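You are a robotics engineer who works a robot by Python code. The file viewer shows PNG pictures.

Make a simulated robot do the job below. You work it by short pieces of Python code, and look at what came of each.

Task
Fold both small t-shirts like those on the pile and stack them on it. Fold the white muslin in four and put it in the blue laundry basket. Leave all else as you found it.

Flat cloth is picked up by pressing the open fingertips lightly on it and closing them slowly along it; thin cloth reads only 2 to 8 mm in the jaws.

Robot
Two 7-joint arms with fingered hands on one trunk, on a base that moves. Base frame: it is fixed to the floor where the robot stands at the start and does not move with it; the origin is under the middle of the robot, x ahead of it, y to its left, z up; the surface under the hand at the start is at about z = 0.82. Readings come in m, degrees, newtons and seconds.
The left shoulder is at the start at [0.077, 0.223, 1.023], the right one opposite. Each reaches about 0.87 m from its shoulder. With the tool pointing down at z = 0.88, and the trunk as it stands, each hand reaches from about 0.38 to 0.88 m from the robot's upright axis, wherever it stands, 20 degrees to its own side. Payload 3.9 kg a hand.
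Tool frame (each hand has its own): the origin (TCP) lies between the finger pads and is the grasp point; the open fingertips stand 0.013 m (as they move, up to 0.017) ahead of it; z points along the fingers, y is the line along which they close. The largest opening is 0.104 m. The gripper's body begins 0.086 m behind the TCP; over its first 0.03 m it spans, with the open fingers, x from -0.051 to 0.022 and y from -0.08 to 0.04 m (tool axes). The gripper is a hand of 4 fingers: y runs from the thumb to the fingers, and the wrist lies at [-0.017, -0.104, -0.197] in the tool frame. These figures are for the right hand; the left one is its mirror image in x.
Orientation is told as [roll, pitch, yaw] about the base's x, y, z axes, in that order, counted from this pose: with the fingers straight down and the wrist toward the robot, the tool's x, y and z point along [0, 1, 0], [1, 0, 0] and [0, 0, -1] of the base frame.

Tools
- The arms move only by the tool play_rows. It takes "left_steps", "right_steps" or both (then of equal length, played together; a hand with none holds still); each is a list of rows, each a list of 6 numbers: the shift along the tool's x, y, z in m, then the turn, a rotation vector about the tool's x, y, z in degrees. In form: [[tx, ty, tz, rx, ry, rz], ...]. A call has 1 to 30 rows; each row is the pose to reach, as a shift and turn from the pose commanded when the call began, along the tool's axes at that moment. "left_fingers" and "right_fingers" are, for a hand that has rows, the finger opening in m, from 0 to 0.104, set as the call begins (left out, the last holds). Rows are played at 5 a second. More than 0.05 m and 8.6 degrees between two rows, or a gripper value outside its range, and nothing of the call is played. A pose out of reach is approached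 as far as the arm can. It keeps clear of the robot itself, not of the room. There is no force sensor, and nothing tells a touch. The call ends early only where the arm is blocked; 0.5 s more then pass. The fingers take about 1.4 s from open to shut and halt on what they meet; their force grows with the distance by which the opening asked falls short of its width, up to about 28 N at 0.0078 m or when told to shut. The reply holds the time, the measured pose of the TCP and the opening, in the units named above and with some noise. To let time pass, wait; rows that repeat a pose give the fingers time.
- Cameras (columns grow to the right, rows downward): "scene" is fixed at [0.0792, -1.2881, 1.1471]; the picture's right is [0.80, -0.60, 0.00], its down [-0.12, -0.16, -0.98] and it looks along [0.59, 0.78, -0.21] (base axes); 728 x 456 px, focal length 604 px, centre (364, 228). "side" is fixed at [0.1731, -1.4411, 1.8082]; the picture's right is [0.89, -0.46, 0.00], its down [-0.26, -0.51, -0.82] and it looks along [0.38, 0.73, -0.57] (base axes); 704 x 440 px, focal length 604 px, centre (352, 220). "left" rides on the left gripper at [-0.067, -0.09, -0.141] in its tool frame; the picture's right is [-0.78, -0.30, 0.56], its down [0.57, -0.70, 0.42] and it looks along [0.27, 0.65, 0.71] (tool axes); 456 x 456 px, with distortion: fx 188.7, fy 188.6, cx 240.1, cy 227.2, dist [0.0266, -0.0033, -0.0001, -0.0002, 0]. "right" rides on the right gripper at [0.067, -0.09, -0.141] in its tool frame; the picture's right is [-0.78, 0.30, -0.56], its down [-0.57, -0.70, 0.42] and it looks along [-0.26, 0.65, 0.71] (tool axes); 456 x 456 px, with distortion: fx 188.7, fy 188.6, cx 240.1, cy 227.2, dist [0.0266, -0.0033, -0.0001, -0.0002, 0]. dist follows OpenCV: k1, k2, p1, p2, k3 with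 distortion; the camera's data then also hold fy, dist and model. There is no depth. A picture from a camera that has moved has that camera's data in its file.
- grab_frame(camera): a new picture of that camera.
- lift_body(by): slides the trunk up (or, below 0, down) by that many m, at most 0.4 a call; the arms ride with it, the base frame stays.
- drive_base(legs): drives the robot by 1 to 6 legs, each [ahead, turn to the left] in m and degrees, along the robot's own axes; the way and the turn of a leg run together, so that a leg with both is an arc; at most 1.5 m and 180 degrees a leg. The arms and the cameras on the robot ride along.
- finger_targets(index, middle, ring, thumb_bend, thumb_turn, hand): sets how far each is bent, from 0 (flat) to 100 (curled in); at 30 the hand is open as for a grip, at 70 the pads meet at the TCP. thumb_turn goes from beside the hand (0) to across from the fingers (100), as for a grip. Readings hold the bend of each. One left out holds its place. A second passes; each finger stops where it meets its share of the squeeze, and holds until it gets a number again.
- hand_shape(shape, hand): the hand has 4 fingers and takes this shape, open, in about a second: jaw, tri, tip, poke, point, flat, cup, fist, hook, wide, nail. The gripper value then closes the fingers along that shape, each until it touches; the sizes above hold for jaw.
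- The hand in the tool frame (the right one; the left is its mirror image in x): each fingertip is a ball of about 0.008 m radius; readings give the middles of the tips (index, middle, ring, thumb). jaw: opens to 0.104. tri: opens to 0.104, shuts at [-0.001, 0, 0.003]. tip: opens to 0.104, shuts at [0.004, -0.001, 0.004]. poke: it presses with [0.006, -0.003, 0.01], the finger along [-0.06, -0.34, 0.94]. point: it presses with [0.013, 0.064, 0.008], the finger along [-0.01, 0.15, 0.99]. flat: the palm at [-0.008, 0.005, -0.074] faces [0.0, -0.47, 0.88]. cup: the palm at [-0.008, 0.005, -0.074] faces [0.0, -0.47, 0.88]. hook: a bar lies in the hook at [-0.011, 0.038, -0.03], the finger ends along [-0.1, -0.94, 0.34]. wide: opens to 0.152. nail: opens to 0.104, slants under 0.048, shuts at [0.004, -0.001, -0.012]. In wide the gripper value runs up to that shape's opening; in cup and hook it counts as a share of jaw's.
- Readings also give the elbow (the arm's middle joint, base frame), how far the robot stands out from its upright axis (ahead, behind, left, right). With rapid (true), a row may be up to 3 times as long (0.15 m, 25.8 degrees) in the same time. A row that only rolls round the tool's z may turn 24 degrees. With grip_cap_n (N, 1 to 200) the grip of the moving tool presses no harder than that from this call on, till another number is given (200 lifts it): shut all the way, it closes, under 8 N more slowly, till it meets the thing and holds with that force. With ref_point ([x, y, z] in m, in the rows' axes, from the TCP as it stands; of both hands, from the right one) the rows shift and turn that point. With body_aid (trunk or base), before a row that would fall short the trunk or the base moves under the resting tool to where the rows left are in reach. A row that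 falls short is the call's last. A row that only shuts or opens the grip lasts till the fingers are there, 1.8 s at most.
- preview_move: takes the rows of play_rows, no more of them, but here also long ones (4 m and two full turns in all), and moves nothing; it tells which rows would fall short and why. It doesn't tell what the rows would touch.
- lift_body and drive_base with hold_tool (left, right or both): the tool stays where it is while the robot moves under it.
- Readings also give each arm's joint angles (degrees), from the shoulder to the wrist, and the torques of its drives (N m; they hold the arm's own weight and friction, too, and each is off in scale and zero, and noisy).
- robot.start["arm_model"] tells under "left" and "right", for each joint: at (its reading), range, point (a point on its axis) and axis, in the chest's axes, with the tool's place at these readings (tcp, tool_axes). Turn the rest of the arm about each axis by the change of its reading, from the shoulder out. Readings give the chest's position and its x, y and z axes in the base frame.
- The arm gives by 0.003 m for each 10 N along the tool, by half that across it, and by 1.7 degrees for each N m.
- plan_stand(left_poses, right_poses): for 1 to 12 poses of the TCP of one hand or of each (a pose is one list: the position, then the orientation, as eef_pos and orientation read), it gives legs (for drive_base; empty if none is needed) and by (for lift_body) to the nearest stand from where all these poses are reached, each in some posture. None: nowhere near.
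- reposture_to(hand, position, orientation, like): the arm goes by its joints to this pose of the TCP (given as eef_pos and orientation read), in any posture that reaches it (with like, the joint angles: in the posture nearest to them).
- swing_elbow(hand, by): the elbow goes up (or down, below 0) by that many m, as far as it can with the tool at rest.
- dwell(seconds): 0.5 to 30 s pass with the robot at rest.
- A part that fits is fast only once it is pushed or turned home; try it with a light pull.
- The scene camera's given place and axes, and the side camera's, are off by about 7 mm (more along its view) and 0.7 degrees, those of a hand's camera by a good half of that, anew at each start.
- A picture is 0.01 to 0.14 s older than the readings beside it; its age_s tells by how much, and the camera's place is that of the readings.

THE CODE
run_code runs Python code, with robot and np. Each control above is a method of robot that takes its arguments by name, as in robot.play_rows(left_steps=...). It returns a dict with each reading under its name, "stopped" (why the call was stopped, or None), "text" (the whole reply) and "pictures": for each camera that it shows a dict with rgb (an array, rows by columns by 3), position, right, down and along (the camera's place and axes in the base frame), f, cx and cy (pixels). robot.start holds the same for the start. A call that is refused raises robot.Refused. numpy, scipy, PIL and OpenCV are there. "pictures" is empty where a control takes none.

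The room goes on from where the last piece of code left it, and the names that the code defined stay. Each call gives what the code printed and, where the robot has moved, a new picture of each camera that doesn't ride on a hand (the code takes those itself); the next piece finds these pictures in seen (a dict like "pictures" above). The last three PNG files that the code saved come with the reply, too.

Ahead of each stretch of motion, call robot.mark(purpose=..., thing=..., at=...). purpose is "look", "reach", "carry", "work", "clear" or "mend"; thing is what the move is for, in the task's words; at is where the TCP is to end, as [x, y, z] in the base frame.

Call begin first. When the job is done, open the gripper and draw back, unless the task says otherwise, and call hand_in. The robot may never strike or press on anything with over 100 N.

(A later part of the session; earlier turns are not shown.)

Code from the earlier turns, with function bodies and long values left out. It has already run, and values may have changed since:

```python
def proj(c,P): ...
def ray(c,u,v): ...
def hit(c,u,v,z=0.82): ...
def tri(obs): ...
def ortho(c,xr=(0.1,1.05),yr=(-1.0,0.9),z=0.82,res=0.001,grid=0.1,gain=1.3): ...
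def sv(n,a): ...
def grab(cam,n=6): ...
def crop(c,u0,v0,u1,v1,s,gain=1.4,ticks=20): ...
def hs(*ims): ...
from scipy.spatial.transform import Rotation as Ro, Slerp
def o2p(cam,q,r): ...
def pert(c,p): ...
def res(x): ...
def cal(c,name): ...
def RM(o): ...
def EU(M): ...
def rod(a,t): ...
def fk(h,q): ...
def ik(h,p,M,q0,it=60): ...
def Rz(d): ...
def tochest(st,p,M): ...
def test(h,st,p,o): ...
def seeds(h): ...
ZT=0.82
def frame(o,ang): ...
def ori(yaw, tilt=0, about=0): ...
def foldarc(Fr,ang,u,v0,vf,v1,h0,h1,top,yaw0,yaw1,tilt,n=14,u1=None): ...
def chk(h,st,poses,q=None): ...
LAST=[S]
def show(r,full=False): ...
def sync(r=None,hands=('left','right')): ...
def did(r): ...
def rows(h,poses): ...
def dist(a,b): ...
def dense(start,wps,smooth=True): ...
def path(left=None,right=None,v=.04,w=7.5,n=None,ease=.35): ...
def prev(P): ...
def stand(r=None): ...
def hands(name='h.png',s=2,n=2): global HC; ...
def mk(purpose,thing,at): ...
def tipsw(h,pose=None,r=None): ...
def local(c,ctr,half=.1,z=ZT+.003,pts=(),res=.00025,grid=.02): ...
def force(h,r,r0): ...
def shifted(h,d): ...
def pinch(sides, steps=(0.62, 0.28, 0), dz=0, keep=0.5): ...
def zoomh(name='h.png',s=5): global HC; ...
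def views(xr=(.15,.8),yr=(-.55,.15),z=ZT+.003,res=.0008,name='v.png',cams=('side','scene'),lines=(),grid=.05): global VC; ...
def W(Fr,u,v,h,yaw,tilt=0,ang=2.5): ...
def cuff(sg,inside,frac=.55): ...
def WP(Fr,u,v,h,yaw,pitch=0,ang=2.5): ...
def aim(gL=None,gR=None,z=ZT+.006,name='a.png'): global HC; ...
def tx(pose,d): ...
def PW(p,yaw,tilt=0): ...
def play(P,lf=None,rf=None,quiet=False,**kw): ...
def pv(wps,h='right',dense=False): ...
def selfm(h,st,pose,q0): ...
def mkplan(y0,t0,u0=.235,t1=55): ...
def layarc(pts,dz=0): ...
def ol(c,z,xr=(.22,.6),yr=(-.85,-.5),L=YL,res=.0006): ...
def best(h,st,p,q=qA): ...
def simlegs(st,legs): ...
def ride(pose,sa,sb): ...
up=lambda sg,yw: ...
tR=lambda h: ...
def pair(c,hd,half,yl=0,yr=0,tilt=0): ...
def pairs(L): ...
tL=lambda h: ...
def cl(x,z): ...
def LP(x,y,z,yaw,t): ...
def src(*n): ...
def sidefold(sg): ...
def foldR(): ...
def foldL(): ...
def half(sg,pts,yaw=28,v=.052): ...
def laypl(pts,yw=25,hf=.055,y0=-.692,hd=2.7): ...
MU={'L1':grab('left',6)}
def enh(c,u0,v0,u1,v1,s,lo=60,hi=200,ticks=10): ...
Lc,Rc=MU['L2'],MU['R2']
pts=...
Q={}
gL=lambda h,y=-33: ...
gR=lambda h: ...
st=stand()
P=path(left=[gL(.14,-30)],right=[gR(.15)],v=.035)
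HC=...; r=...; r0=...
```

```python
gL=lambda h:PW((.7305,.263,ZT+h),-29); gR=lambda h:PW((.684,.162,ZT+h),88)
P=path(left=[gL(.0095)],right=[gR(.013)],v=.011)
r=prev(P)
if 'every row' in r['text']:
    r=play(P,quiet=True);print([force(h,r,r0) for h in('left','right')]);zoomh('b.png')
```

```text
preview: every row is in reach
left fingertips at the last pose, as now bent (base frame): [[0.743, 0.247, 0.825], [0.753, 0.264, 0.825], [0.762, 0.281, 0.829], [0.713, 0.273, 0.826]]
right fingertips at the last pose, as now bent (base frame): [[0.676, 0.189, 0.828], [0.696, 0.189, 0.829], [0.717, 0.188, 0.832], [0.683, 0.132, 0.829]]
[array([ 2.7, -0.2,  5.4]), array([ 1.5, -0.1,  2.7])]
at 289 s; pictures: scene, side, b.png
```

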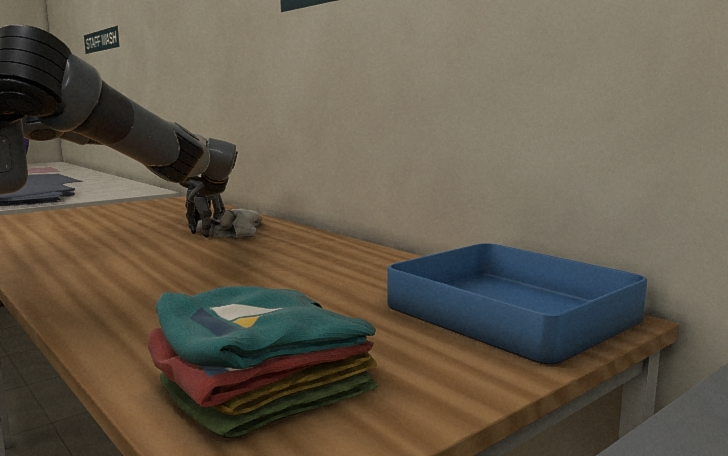

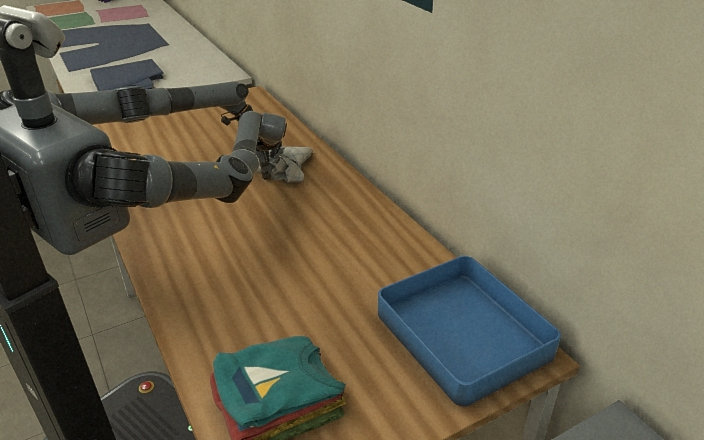

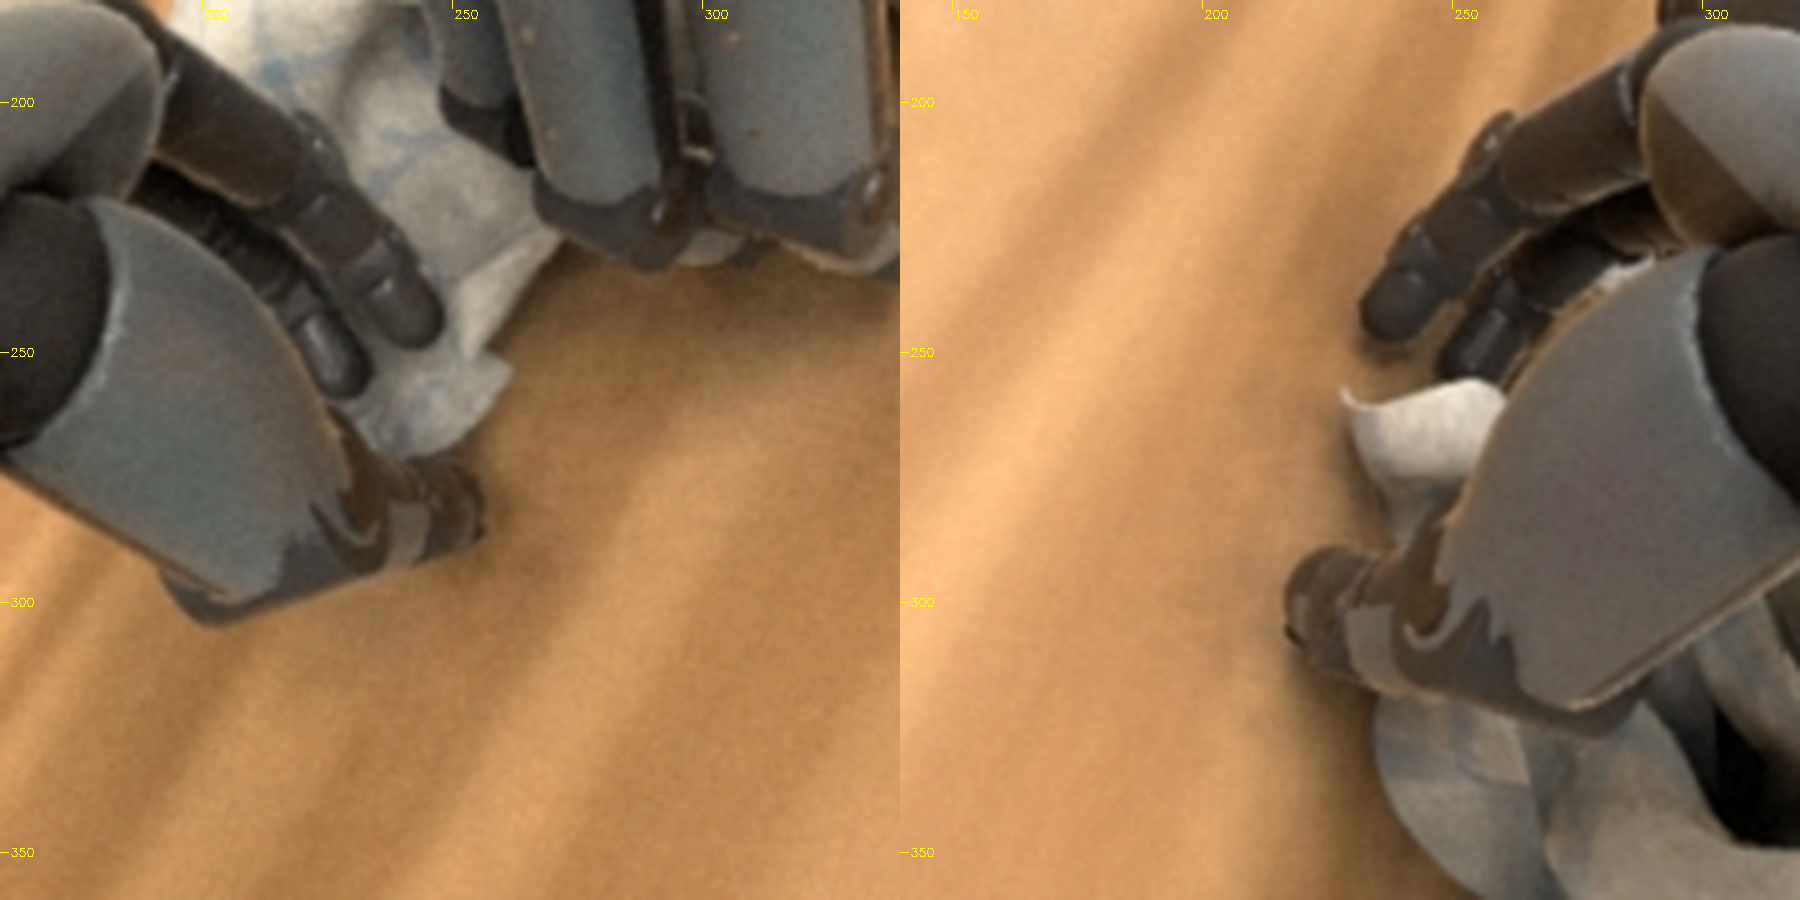

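```python
mk('work','pinch corners of white muslin',gL(.011)[0])
r=pinch({'left':(.022,1),'right':(.04,0)},steps=(.5,0),dz=-.0003,keep=.25);show(r)
print([force(h,r,r0) for h in('left','right')]);zoomh()
```

```text
NOTE ['left hand out of reach, approached as far as the arm can: row 2 (row 2: the arm is stretched; short by 0.003 m and 0.0 degrees)']
t=291.1 stopped: None chest [ 0.077 -0.157  1.184] base [0.0763, -0.1579, 22.2]
left p=[0.7313, 0.2593, 0.8307] o=[0.2, -0.2, -29.0] w=0.0038 elbow=[0.33 0.2  1.12] err(mm)=[-4.  -1.   1.5]
right p=[0.6828, 0.162, 0.8334] o=[0.1, 0.2, 88.2] w=0.0069 elbow=[ 0.48 -0.21  1.07] err(mm)=[-1.2  0.   0.7]
[array([ 2.1, -0.6,  4.3]), array([1.9, 1.4, 1.3])]
at 291 s; pictures: scene, side, h.png
```

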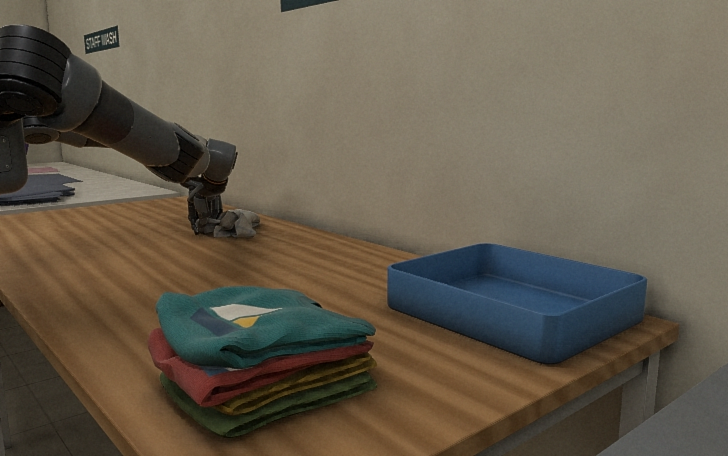

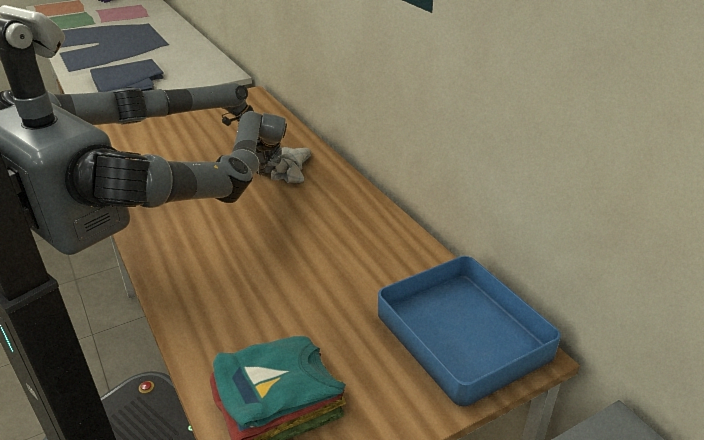

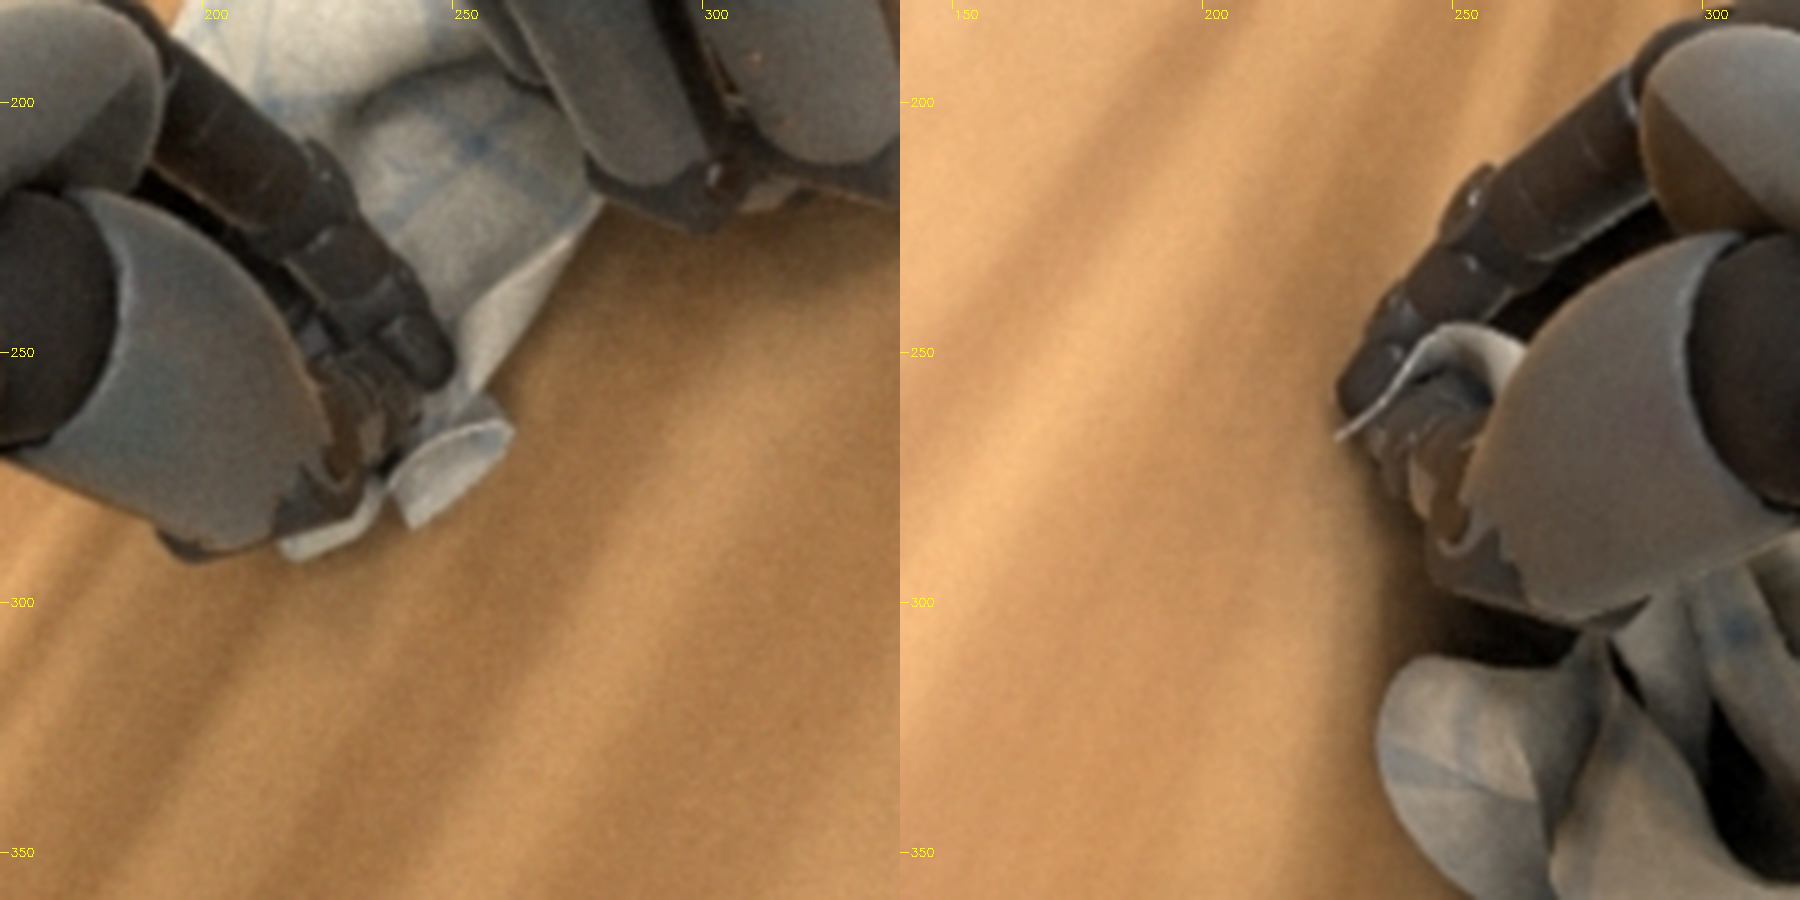

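```python
sync(LAST[0],['left'])
mk('work','spread white muslin',(.62,.10,.92))
P=path(left=[PW((.72,.262,.86),-27),PW((.695,.265,.915),-20,-4)],right=[PW((.675,.152,.86),86),PW((.645,.115,.92),75,-4)],v=.022)
r=prev(P)
if 'every row' in r['text']: r=play(P)
hands();sv('a.png',hs(crop(grab('scene',3),150,130,290,260,6,1.7),crop(grab('side',3),220,90,340,210,6)))
```

```text
preview: every row is in reach
left fingertips at the last pose, as now bent (base frame): [[0.702, 0.256, 0.91], [0.706, 0.273, 0.91], [0.712, 0.292, 0.913], [0.698, 0.266, 0.914]]
right fingertips at the last pose, as now bent (base frame): [[0.641, 0.124, 0.918], [0.659, 0.121, 0.917], [0.676, 0.113, 0.919], [0.647, 0.117, 0.922]]
t=292.7 stopped: None chest [ 0.078 -0.158  1.185] base [0.0763, -0.1579, 22.1]
left p=[0.6968, 0.2652, 0.912] o=[0.0, -3.4, -19.9] w=0.0000 elbow=[0.24 0.3  1.11] err(mm)=[ 1.8  0.2 -3. ]
right p=[0.6452, 0.1137, 0.9185] o=[0.0, -3.9, 75.1] w=0.0036 elbow=[ 0.49 -0.32  1.04] err(mm)=[ 0.2 -1.3 -1.5]
at 294 s; pictures: scene, side, h.png, a.png
```

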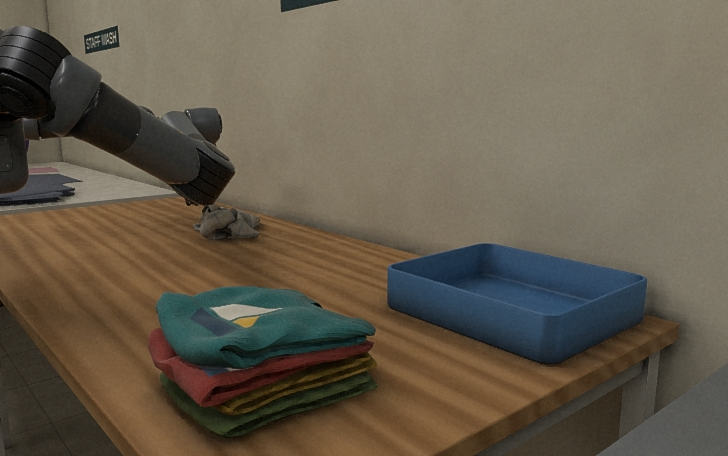

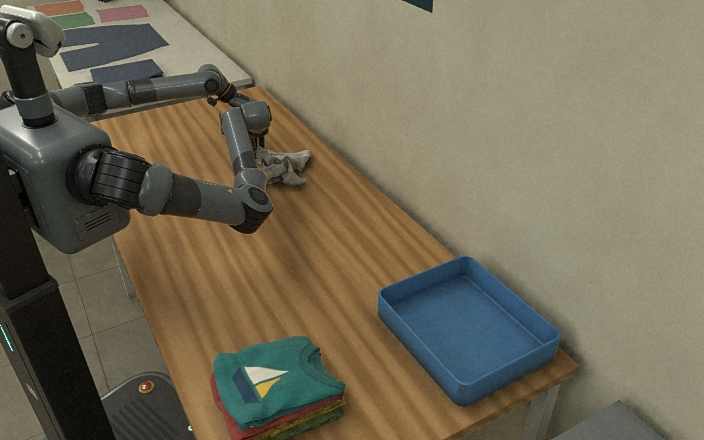

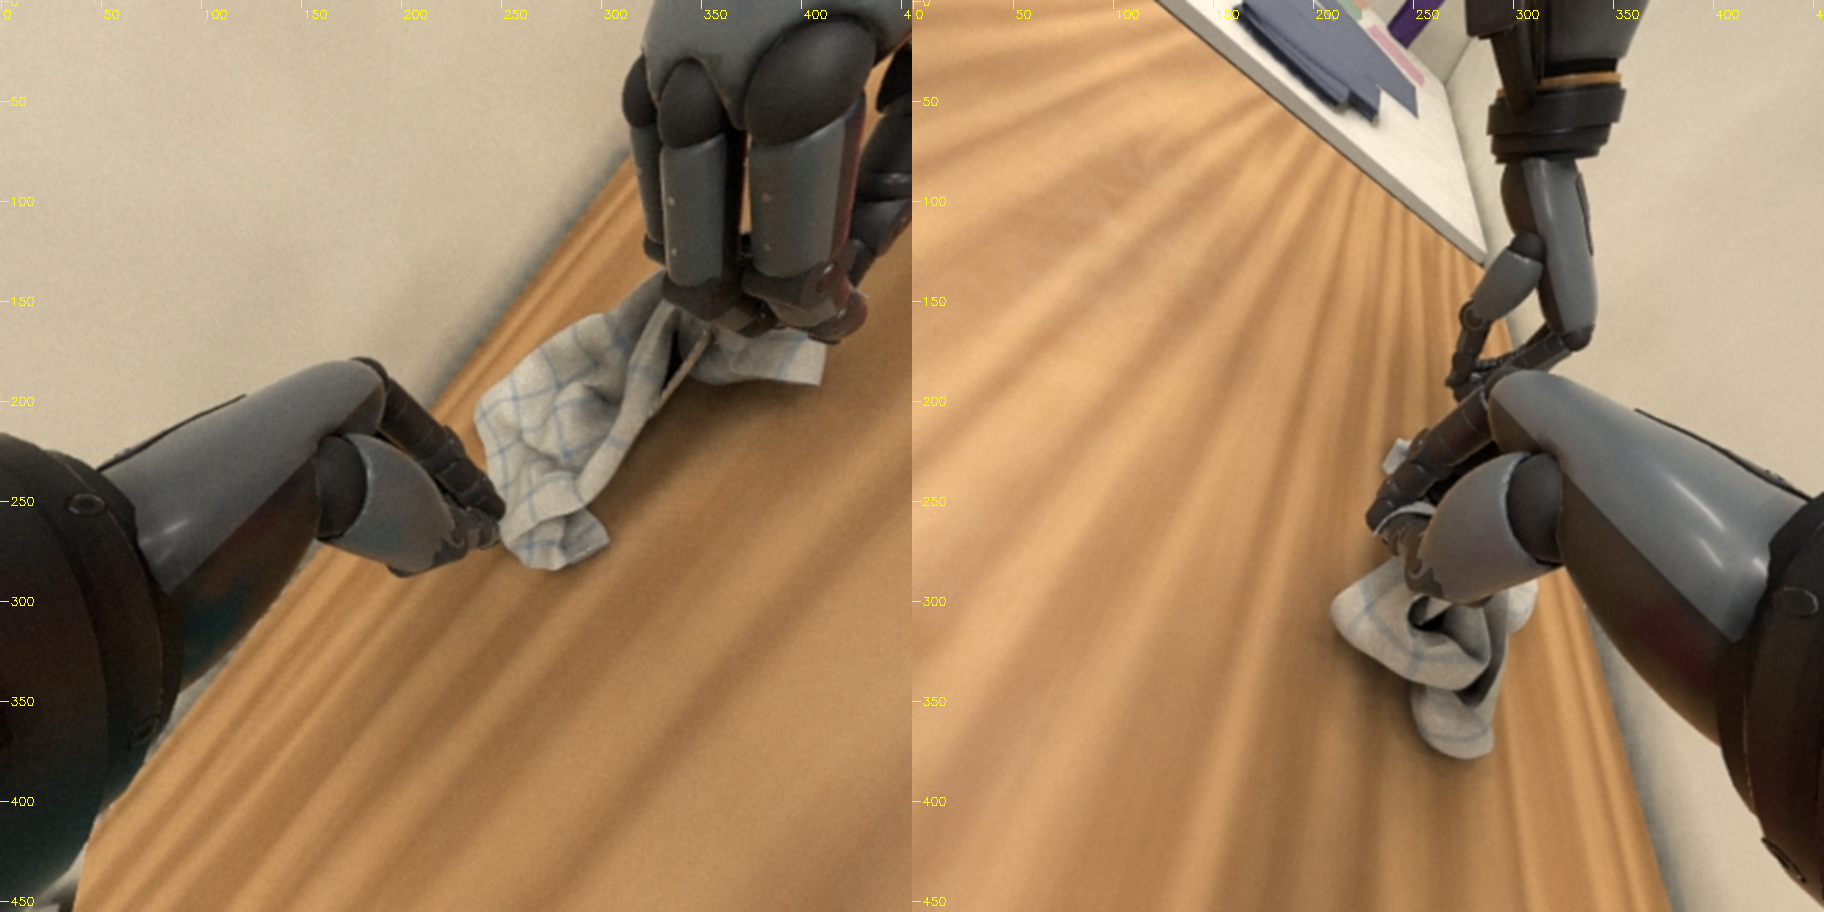

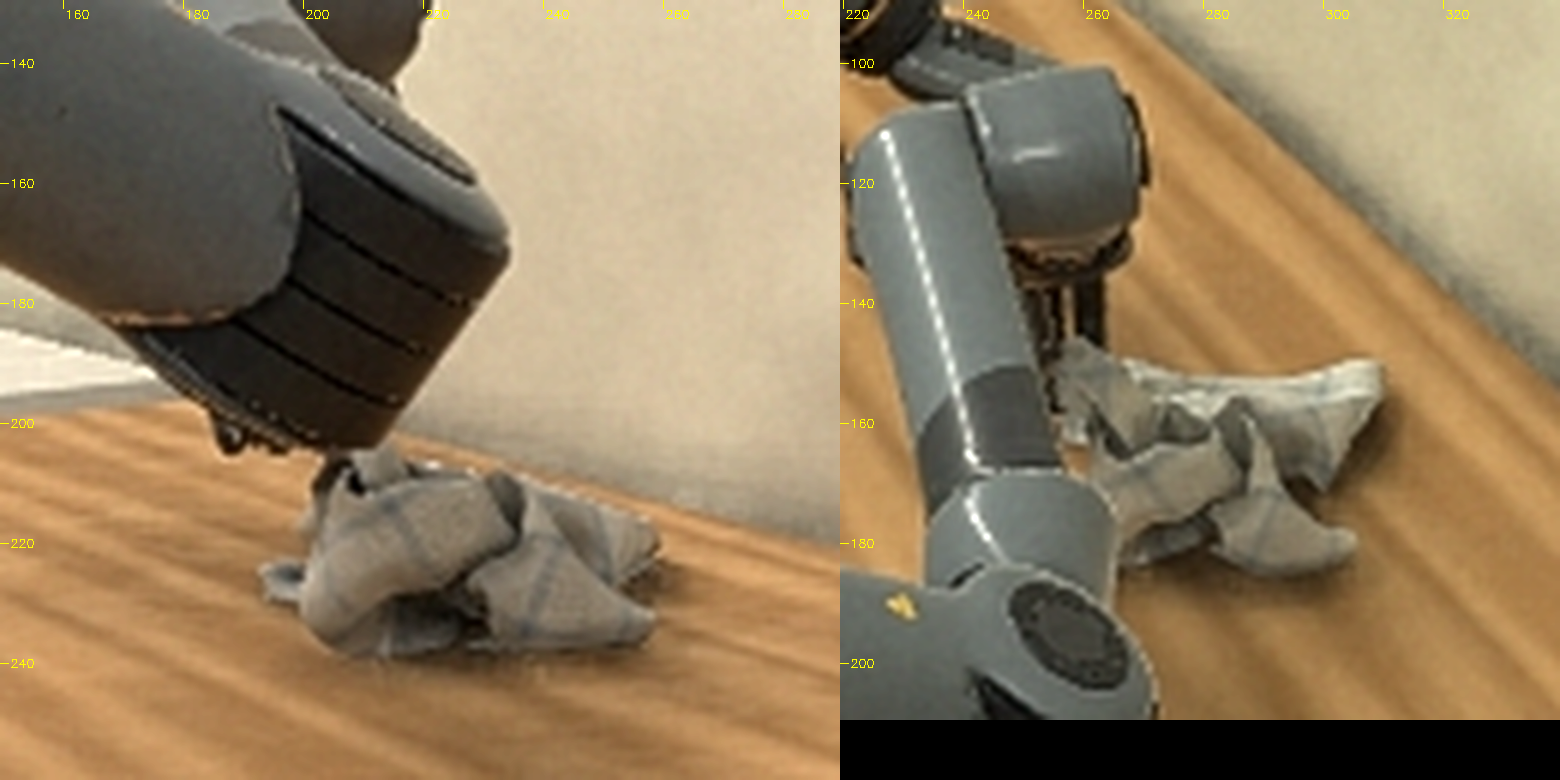

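```python
HC={k:grab(k,10) for k in('left','right')}
sv('a.png',hs(enh(HC['left'],225,120,425,300,5,30,190,20),ortho(HC['left'],(.64,.84),(.05,.32),ZT+.004,.0003,.02)))
```

```text
at 296 s; pictures: a.png
```

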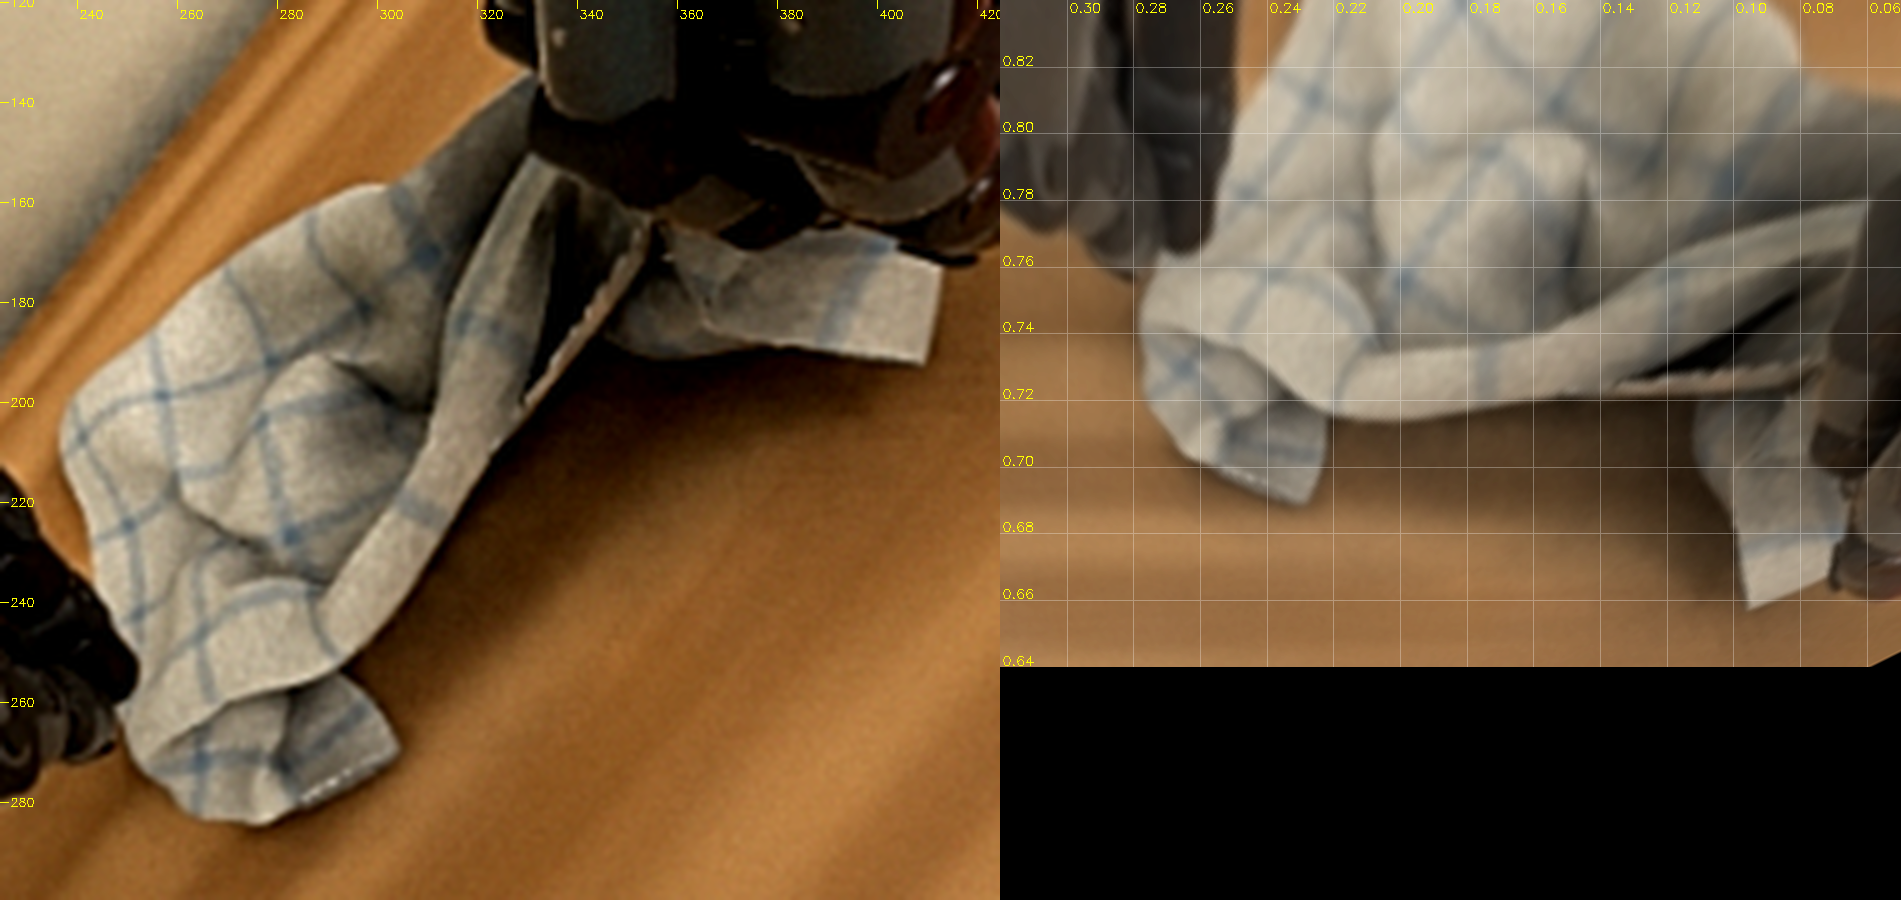

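```python
VC={k:cal(grab(k,8),k) for k in('scene','side')}
sv('a.png',hs(enh(HC['right'],215,205,275,265,12,30,190,10),enh(VC['scene'],185,195,265,245,12,20,150,10)))
Lc,Rc=HC['left'],HC['right']
for n,o in {'C1':[(Lc,304.5,269),(Rc,235.5,234)],'C1s':[(Lc,304.5,269),(VC['scene'],193,224.5)],'C3s':[(Lc,409,191.5),(VC['scene'],193,224.5)],'C3t':[(Lc,409,191.5),(VC['scene'],194,229)]}.items():
    p,e=tri(o);print(n,p.round(3),np.round(e,4))
print(hit(Lc,409,191.5,.822))
```

```text
C1 [0.693 0.228 0.82 ] [0.0018 0.0018]
C1s [0.685 0.228 0.836] [0.0014 0.0014]
C3s [0.644 0.118 0.86 ] [0.0017 0.0017]
C3t [0.645 0.113 0.85 ] [0.0035 0.0035]
[0.65855426 0.09345039 0.822     ]
at 299 s; pictures: a.png
```

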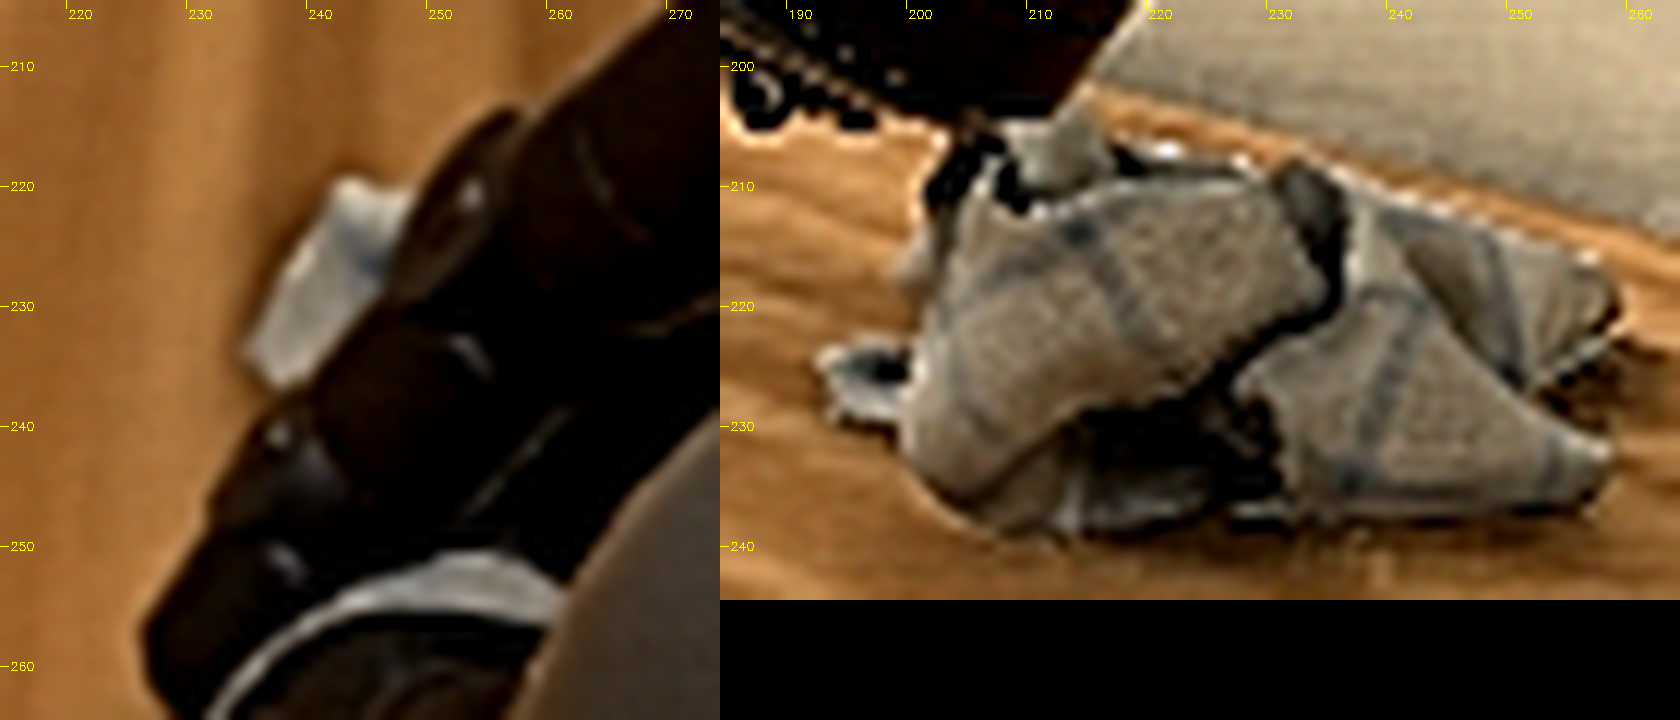

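```python
P=path(left=[PW((.66,.28,.93),-15,-10),PW((.60,.29,.94),-12,-18),PW((.55,.28,.94),-12,-25)],right=[PW((.62,.075,1.03),63,-15),PW((.595,.04,1.15),53,-30),PW((.585,.025,1.25),45,-42)],v=.035)
r=prev(P)
if 'every row' in r['text']:
    mk('work','lift white muslin by its corner',(.585,.025,1.33))
    play(P,lf=.05,quiet=True)
    r=did(robot.lift_body(by=.08));show(r)
VC={k:cal(grab(k,4),k) for k in('scene','side')}
hands();sv('a.png',hs(crop(VC['scene'],100,0,300,270,3.5,1.7),crop(VC['side'],190,30,350,240,4.5)))
```

```text
preview: every row is in reach
left fingertips at the last pose, as now bent (base frame): [[0.557, 0.272, 0.937], [0.56, 0.29, 0.937], [0.562, 0.309, 0.941], [0.553, 0.281, 0.938]]
right fingertips at the last pose, as now bent (base frame): [[0.587, 0.035, 1.253], [0.601, 0.024, 1.253], [0.61, 0.006, 1.252], [0.588, 0.025, 1.254]]
t=304.7 stopped: None chest [ 0.078 -0.157  1.263] base [0.0763, -0.158, 22.1]
left p=[0.552, 0.2808, 1.0177] o=[0.1, -24.6, -12.0] w=0.0486 elbow=[0.03 0.36 1.2 ] err(mm)=[0. 0. 0.]
right p=[0.5865, 0.0254, 1.3278] o=[0.2, -41.9, 44.9] w=0.0032 elbow=[ 0.5  -0.36  1.14] err(mm)=[0. 0. 0.]
at 305 s; pictures: scene, side, h.png, a.png
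```

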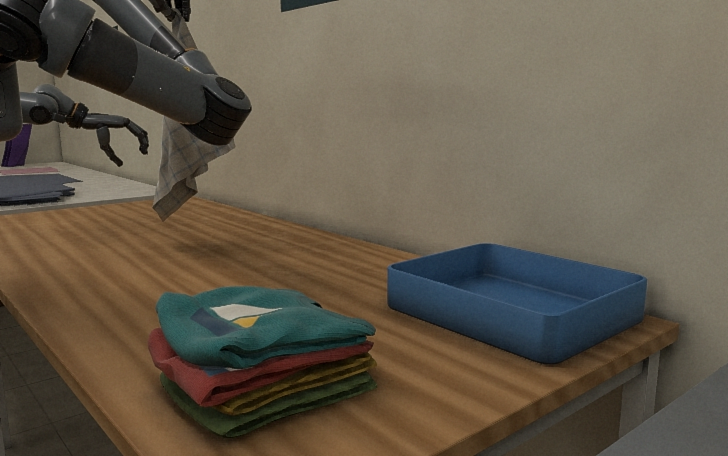

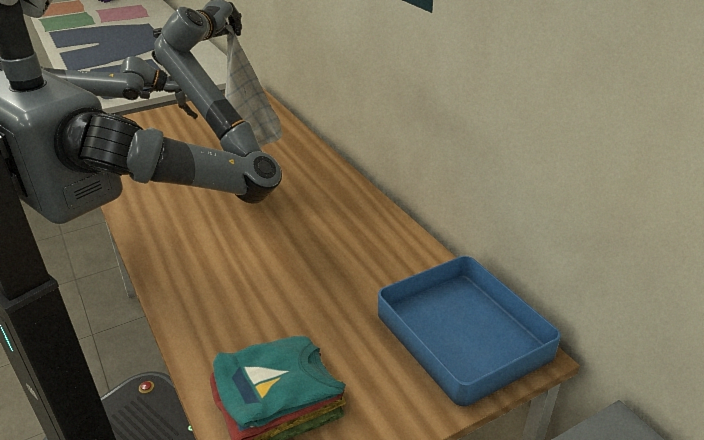

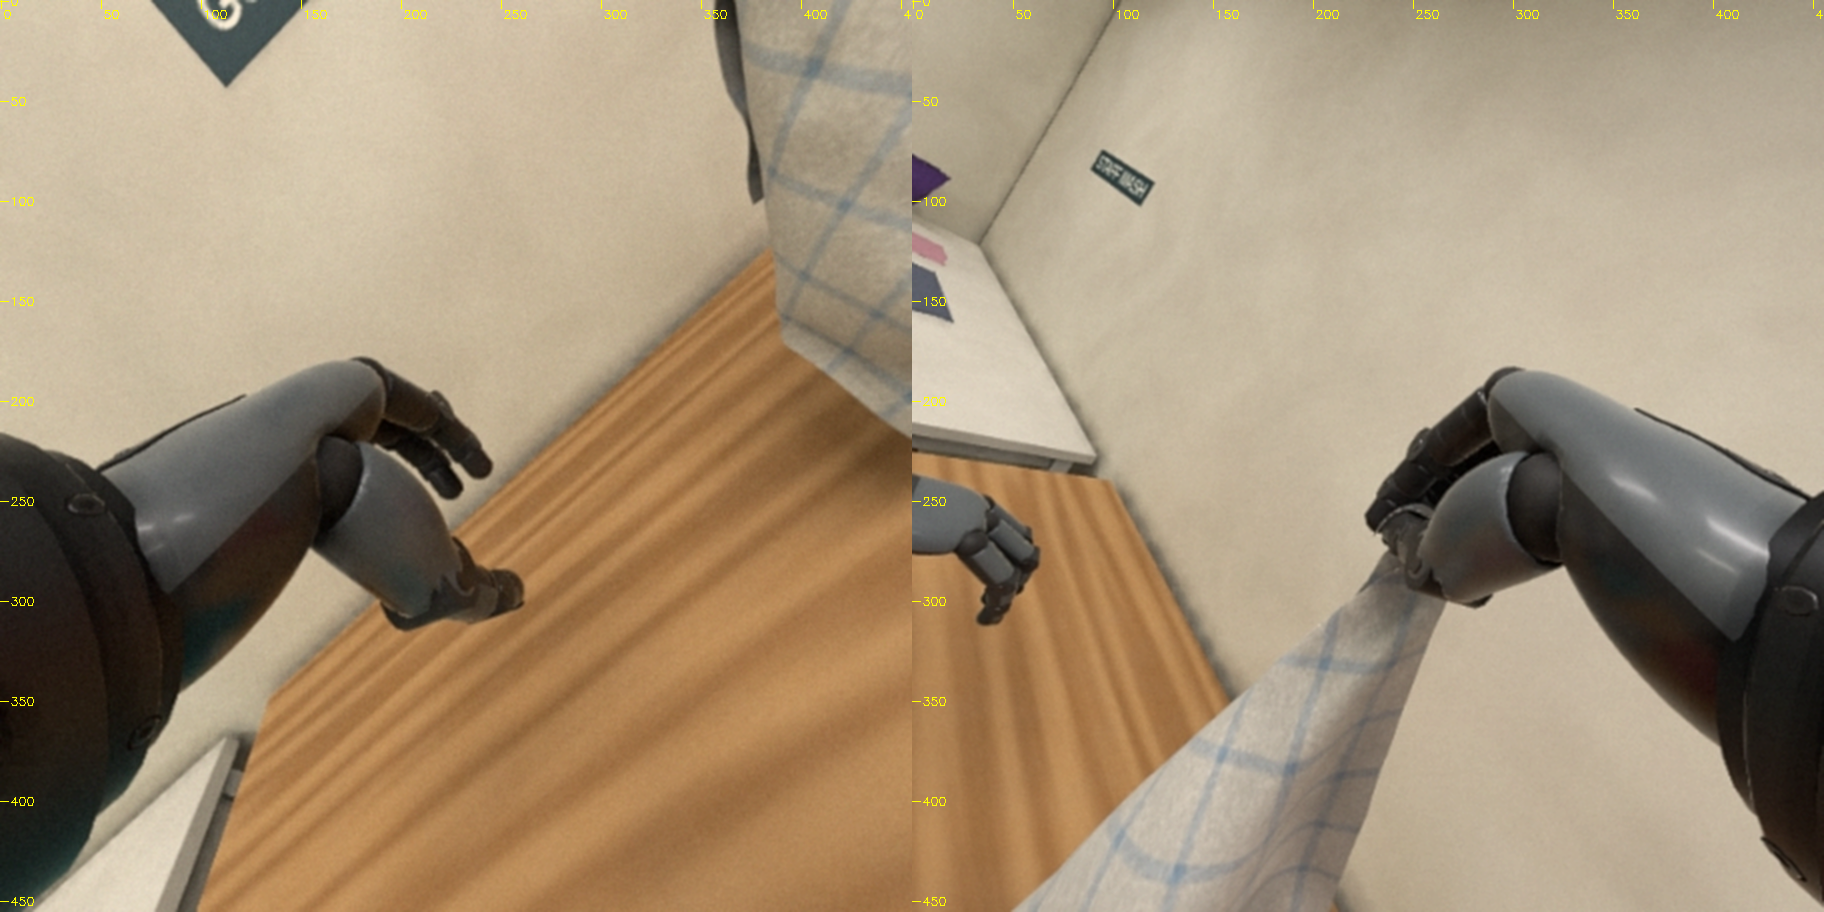

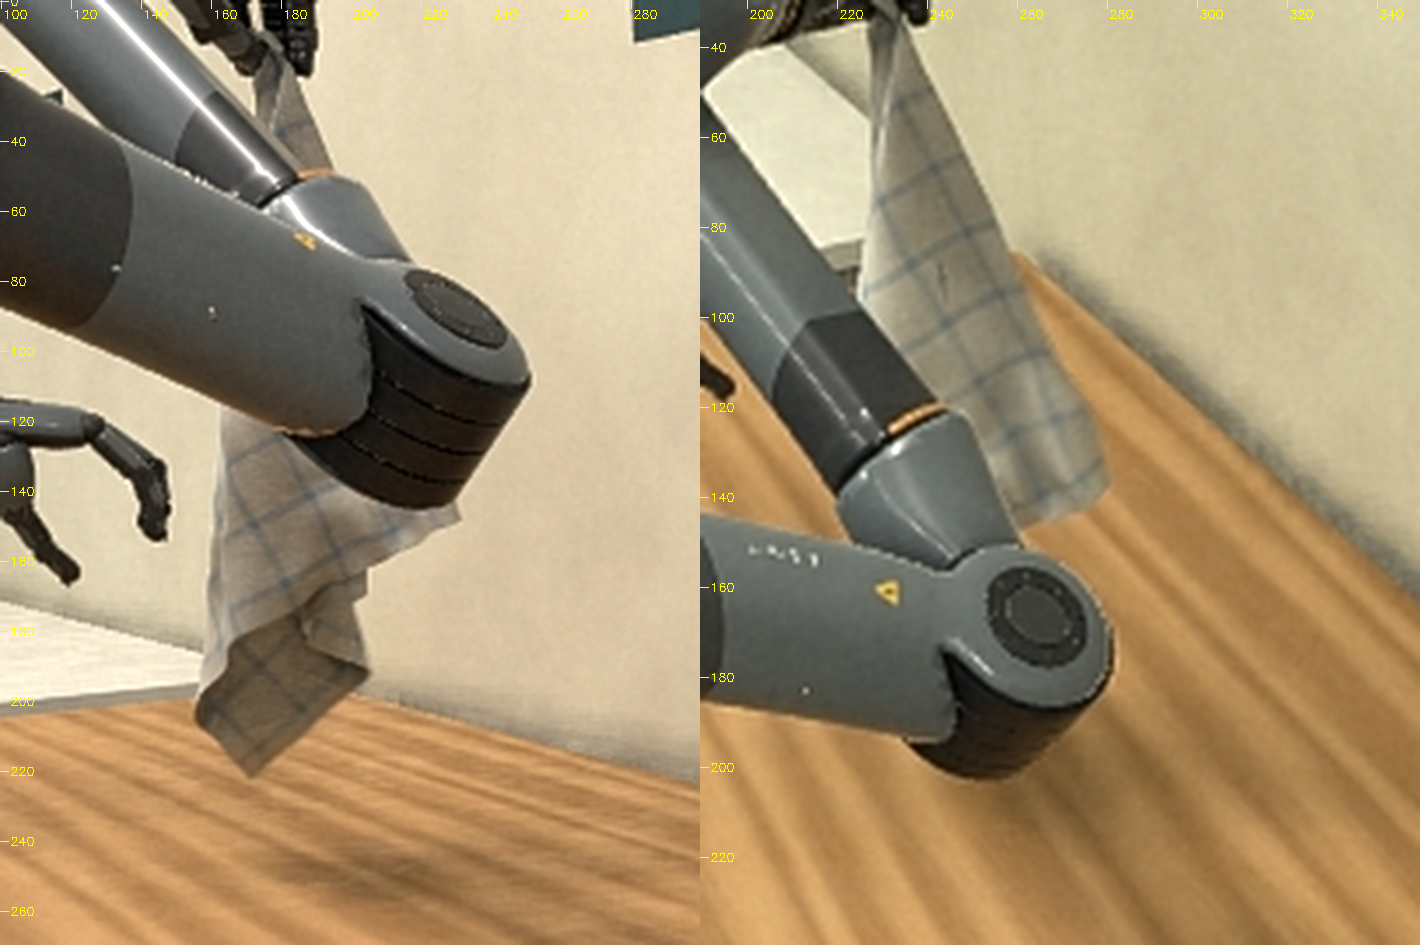

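```python
HC={k:grab(k,4) for k in('left','right')};Lc=HC['left'];S,D=VC['scene'],VC['side']
for n,o in {'A':[(S,231,148),(D,280,137.5)],'A+L':[(S,231,148),(D,280,137.5),(Lc,377,101)],'b':[(S,204.5,170),(Lc,377,101)],'f':[(S,205.5,192),(Lc,391,172)],'f2':[(S,156,204),(Lc,391,172)]}.items():
    p,e=tri(o);print(n,p.round(3),np.round(e,4))
sv('a.png',hs(enh(S,145,110,245,230,8,20,150,10),enh(Lc,330,0,456,230,4,30,190,20),enh(D,220,30,290,155,7,30,190,10)))
```

```text
A [ 0.67  -0.057  1.054] [0.0018 0.0018]
A+L [ 0.688 -0.005  1.026] [0.0253 0.0028 0.0255]
b [0.643 0.028 1.008] [0.0073 0.0073]
f [0.643 0.052 0.936] [0.0135 0.0135]
f2 [0.565 0.099 0.944] [0.0276 0.0276]
at 307 s; pictures: a.png
```

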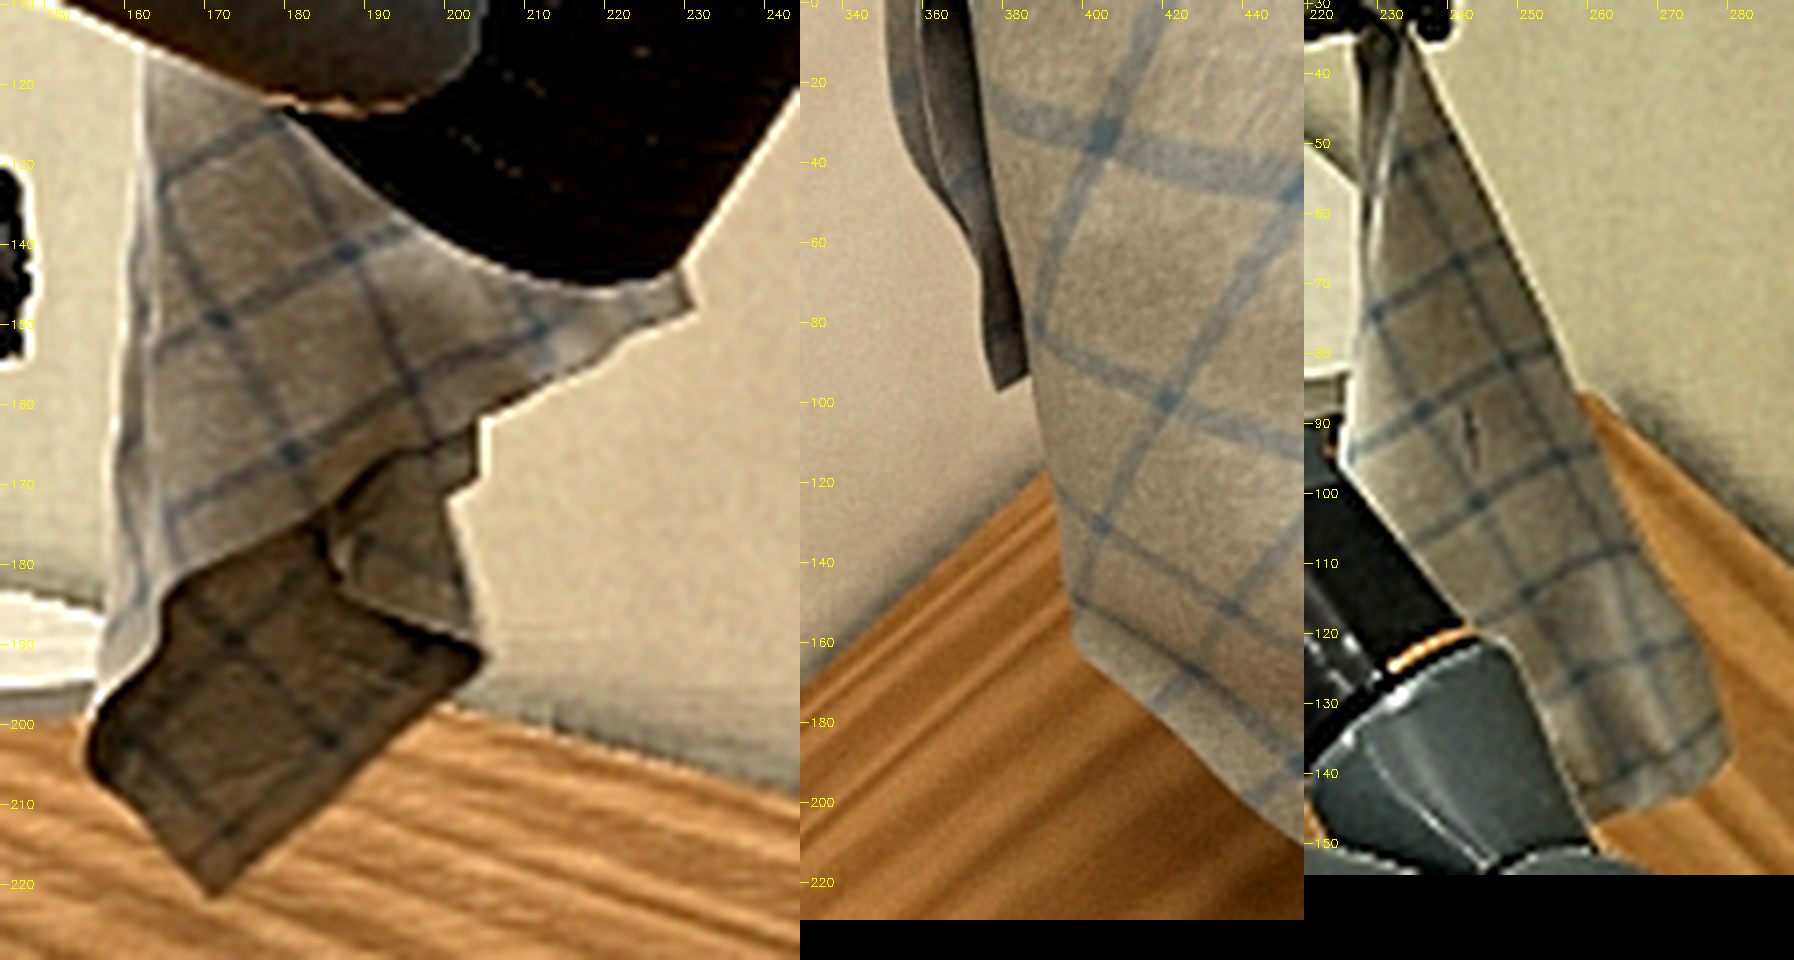

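```python
def OZ(p,z,y):
    z=np.array(z,float);z/=np.linalg.norm(z);y=np.array(y,float);y-=z*(y@z);y/=np.linalg.norm(y);return (np.array(p,float),np.column_stack([np.cross(y,z),y,z]))
def dv(az,el=0): a,e=np.radians([az,el]);return np.array([np.cos(a)*np.cos(e),np.sin(a)*np.cos(e),np.sin(e)])
def rz(pose,d): return (pose[0],pose[1]@Ro.from_euler('z',d,degrees=True).as_matrix())
show(LAST[0],True)
for az,el,yaz in((45,-30,150),(45,-25,170),(25,-30,160),(10,-30,165),(60,-25,165)):
    z=dv(az,el);n=dv(yaz);y=n-np.array([0,0,1])*(n@z)/z[2]
    g=OZ((.58,-.07,1.30),z,y);print(az,el,yaz,y.round(2),end=' ');pv([g],'right',True)
gl=OZ((.60,.10,1.03),dv(-75,-20),dv(5));pv([gl],'left',True)
```

```text
t=304.7 stopped: None chest [ 0.078 -0.157  1.263] base [0.0763, -0.158, 22.1]
left p=[0.552, 0.2808, 1.0177] o=[0.1, -24.6, -12.0] w=0.0486 elbow=[0.03 0.36 1.2 ] err(mm)=[0. 0. 0.]
   q [19.0, 76.4, -35.1, 117.7, 54.3, -20.8, 19.2] 
   tau [13.03, 9.38, 13.95, 4.1, -0.99, 0.97, 0.04] 
   tips [[-0.0102, 0.0322, 0.0041], [0.0102, 0.0325, 0.0039], [0.0315, 0.0327, -0.0001], [0.0, -0.0343, 0.003]] [51.0, 51.0, 51.0, 52.0, 100.0]
right p=[0.5865, 0.0254, 1.3278] o=[0.2, -41.9, 44.9] w=0.0032 elbow=[ 0.5  -0.36  1.14] err(mm)=[0. 0. 0.]
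   q [49.8, 36.4, -27.5, 136.2, 19.1, -82.7, 46.7] 
   tau [13.2, 1.77, 5.83, 1.91, -0.79, 0.88, 0.03] 
   tips [[0.0063, 0.0077, 0.0037], [-0.0105, 0.0094, 0.0038], [-0.0298, 0.0035, -0.0008], [-0.0008, 0.0039, -0.0029]] [70.0, 69.0, 71.0, 73.0, 100.0]
45 -30 150 [-0.87  0.5  -0.45] 17 every row is in reach
45 -25 170 [-0.98  0.17 -1.23] 21 every row is in reach
25 -30 160 [-0.94  0.34 -1.22] 20 every row is in reach
10 -30 165 [-0.97  0.26 -1.57] 21 every row is in reach
60 -25 165 [-0.97  0.26 -0.56] 19 every row is in reach
10 every row is in reach
at 308 s; pictures: scene, side
```

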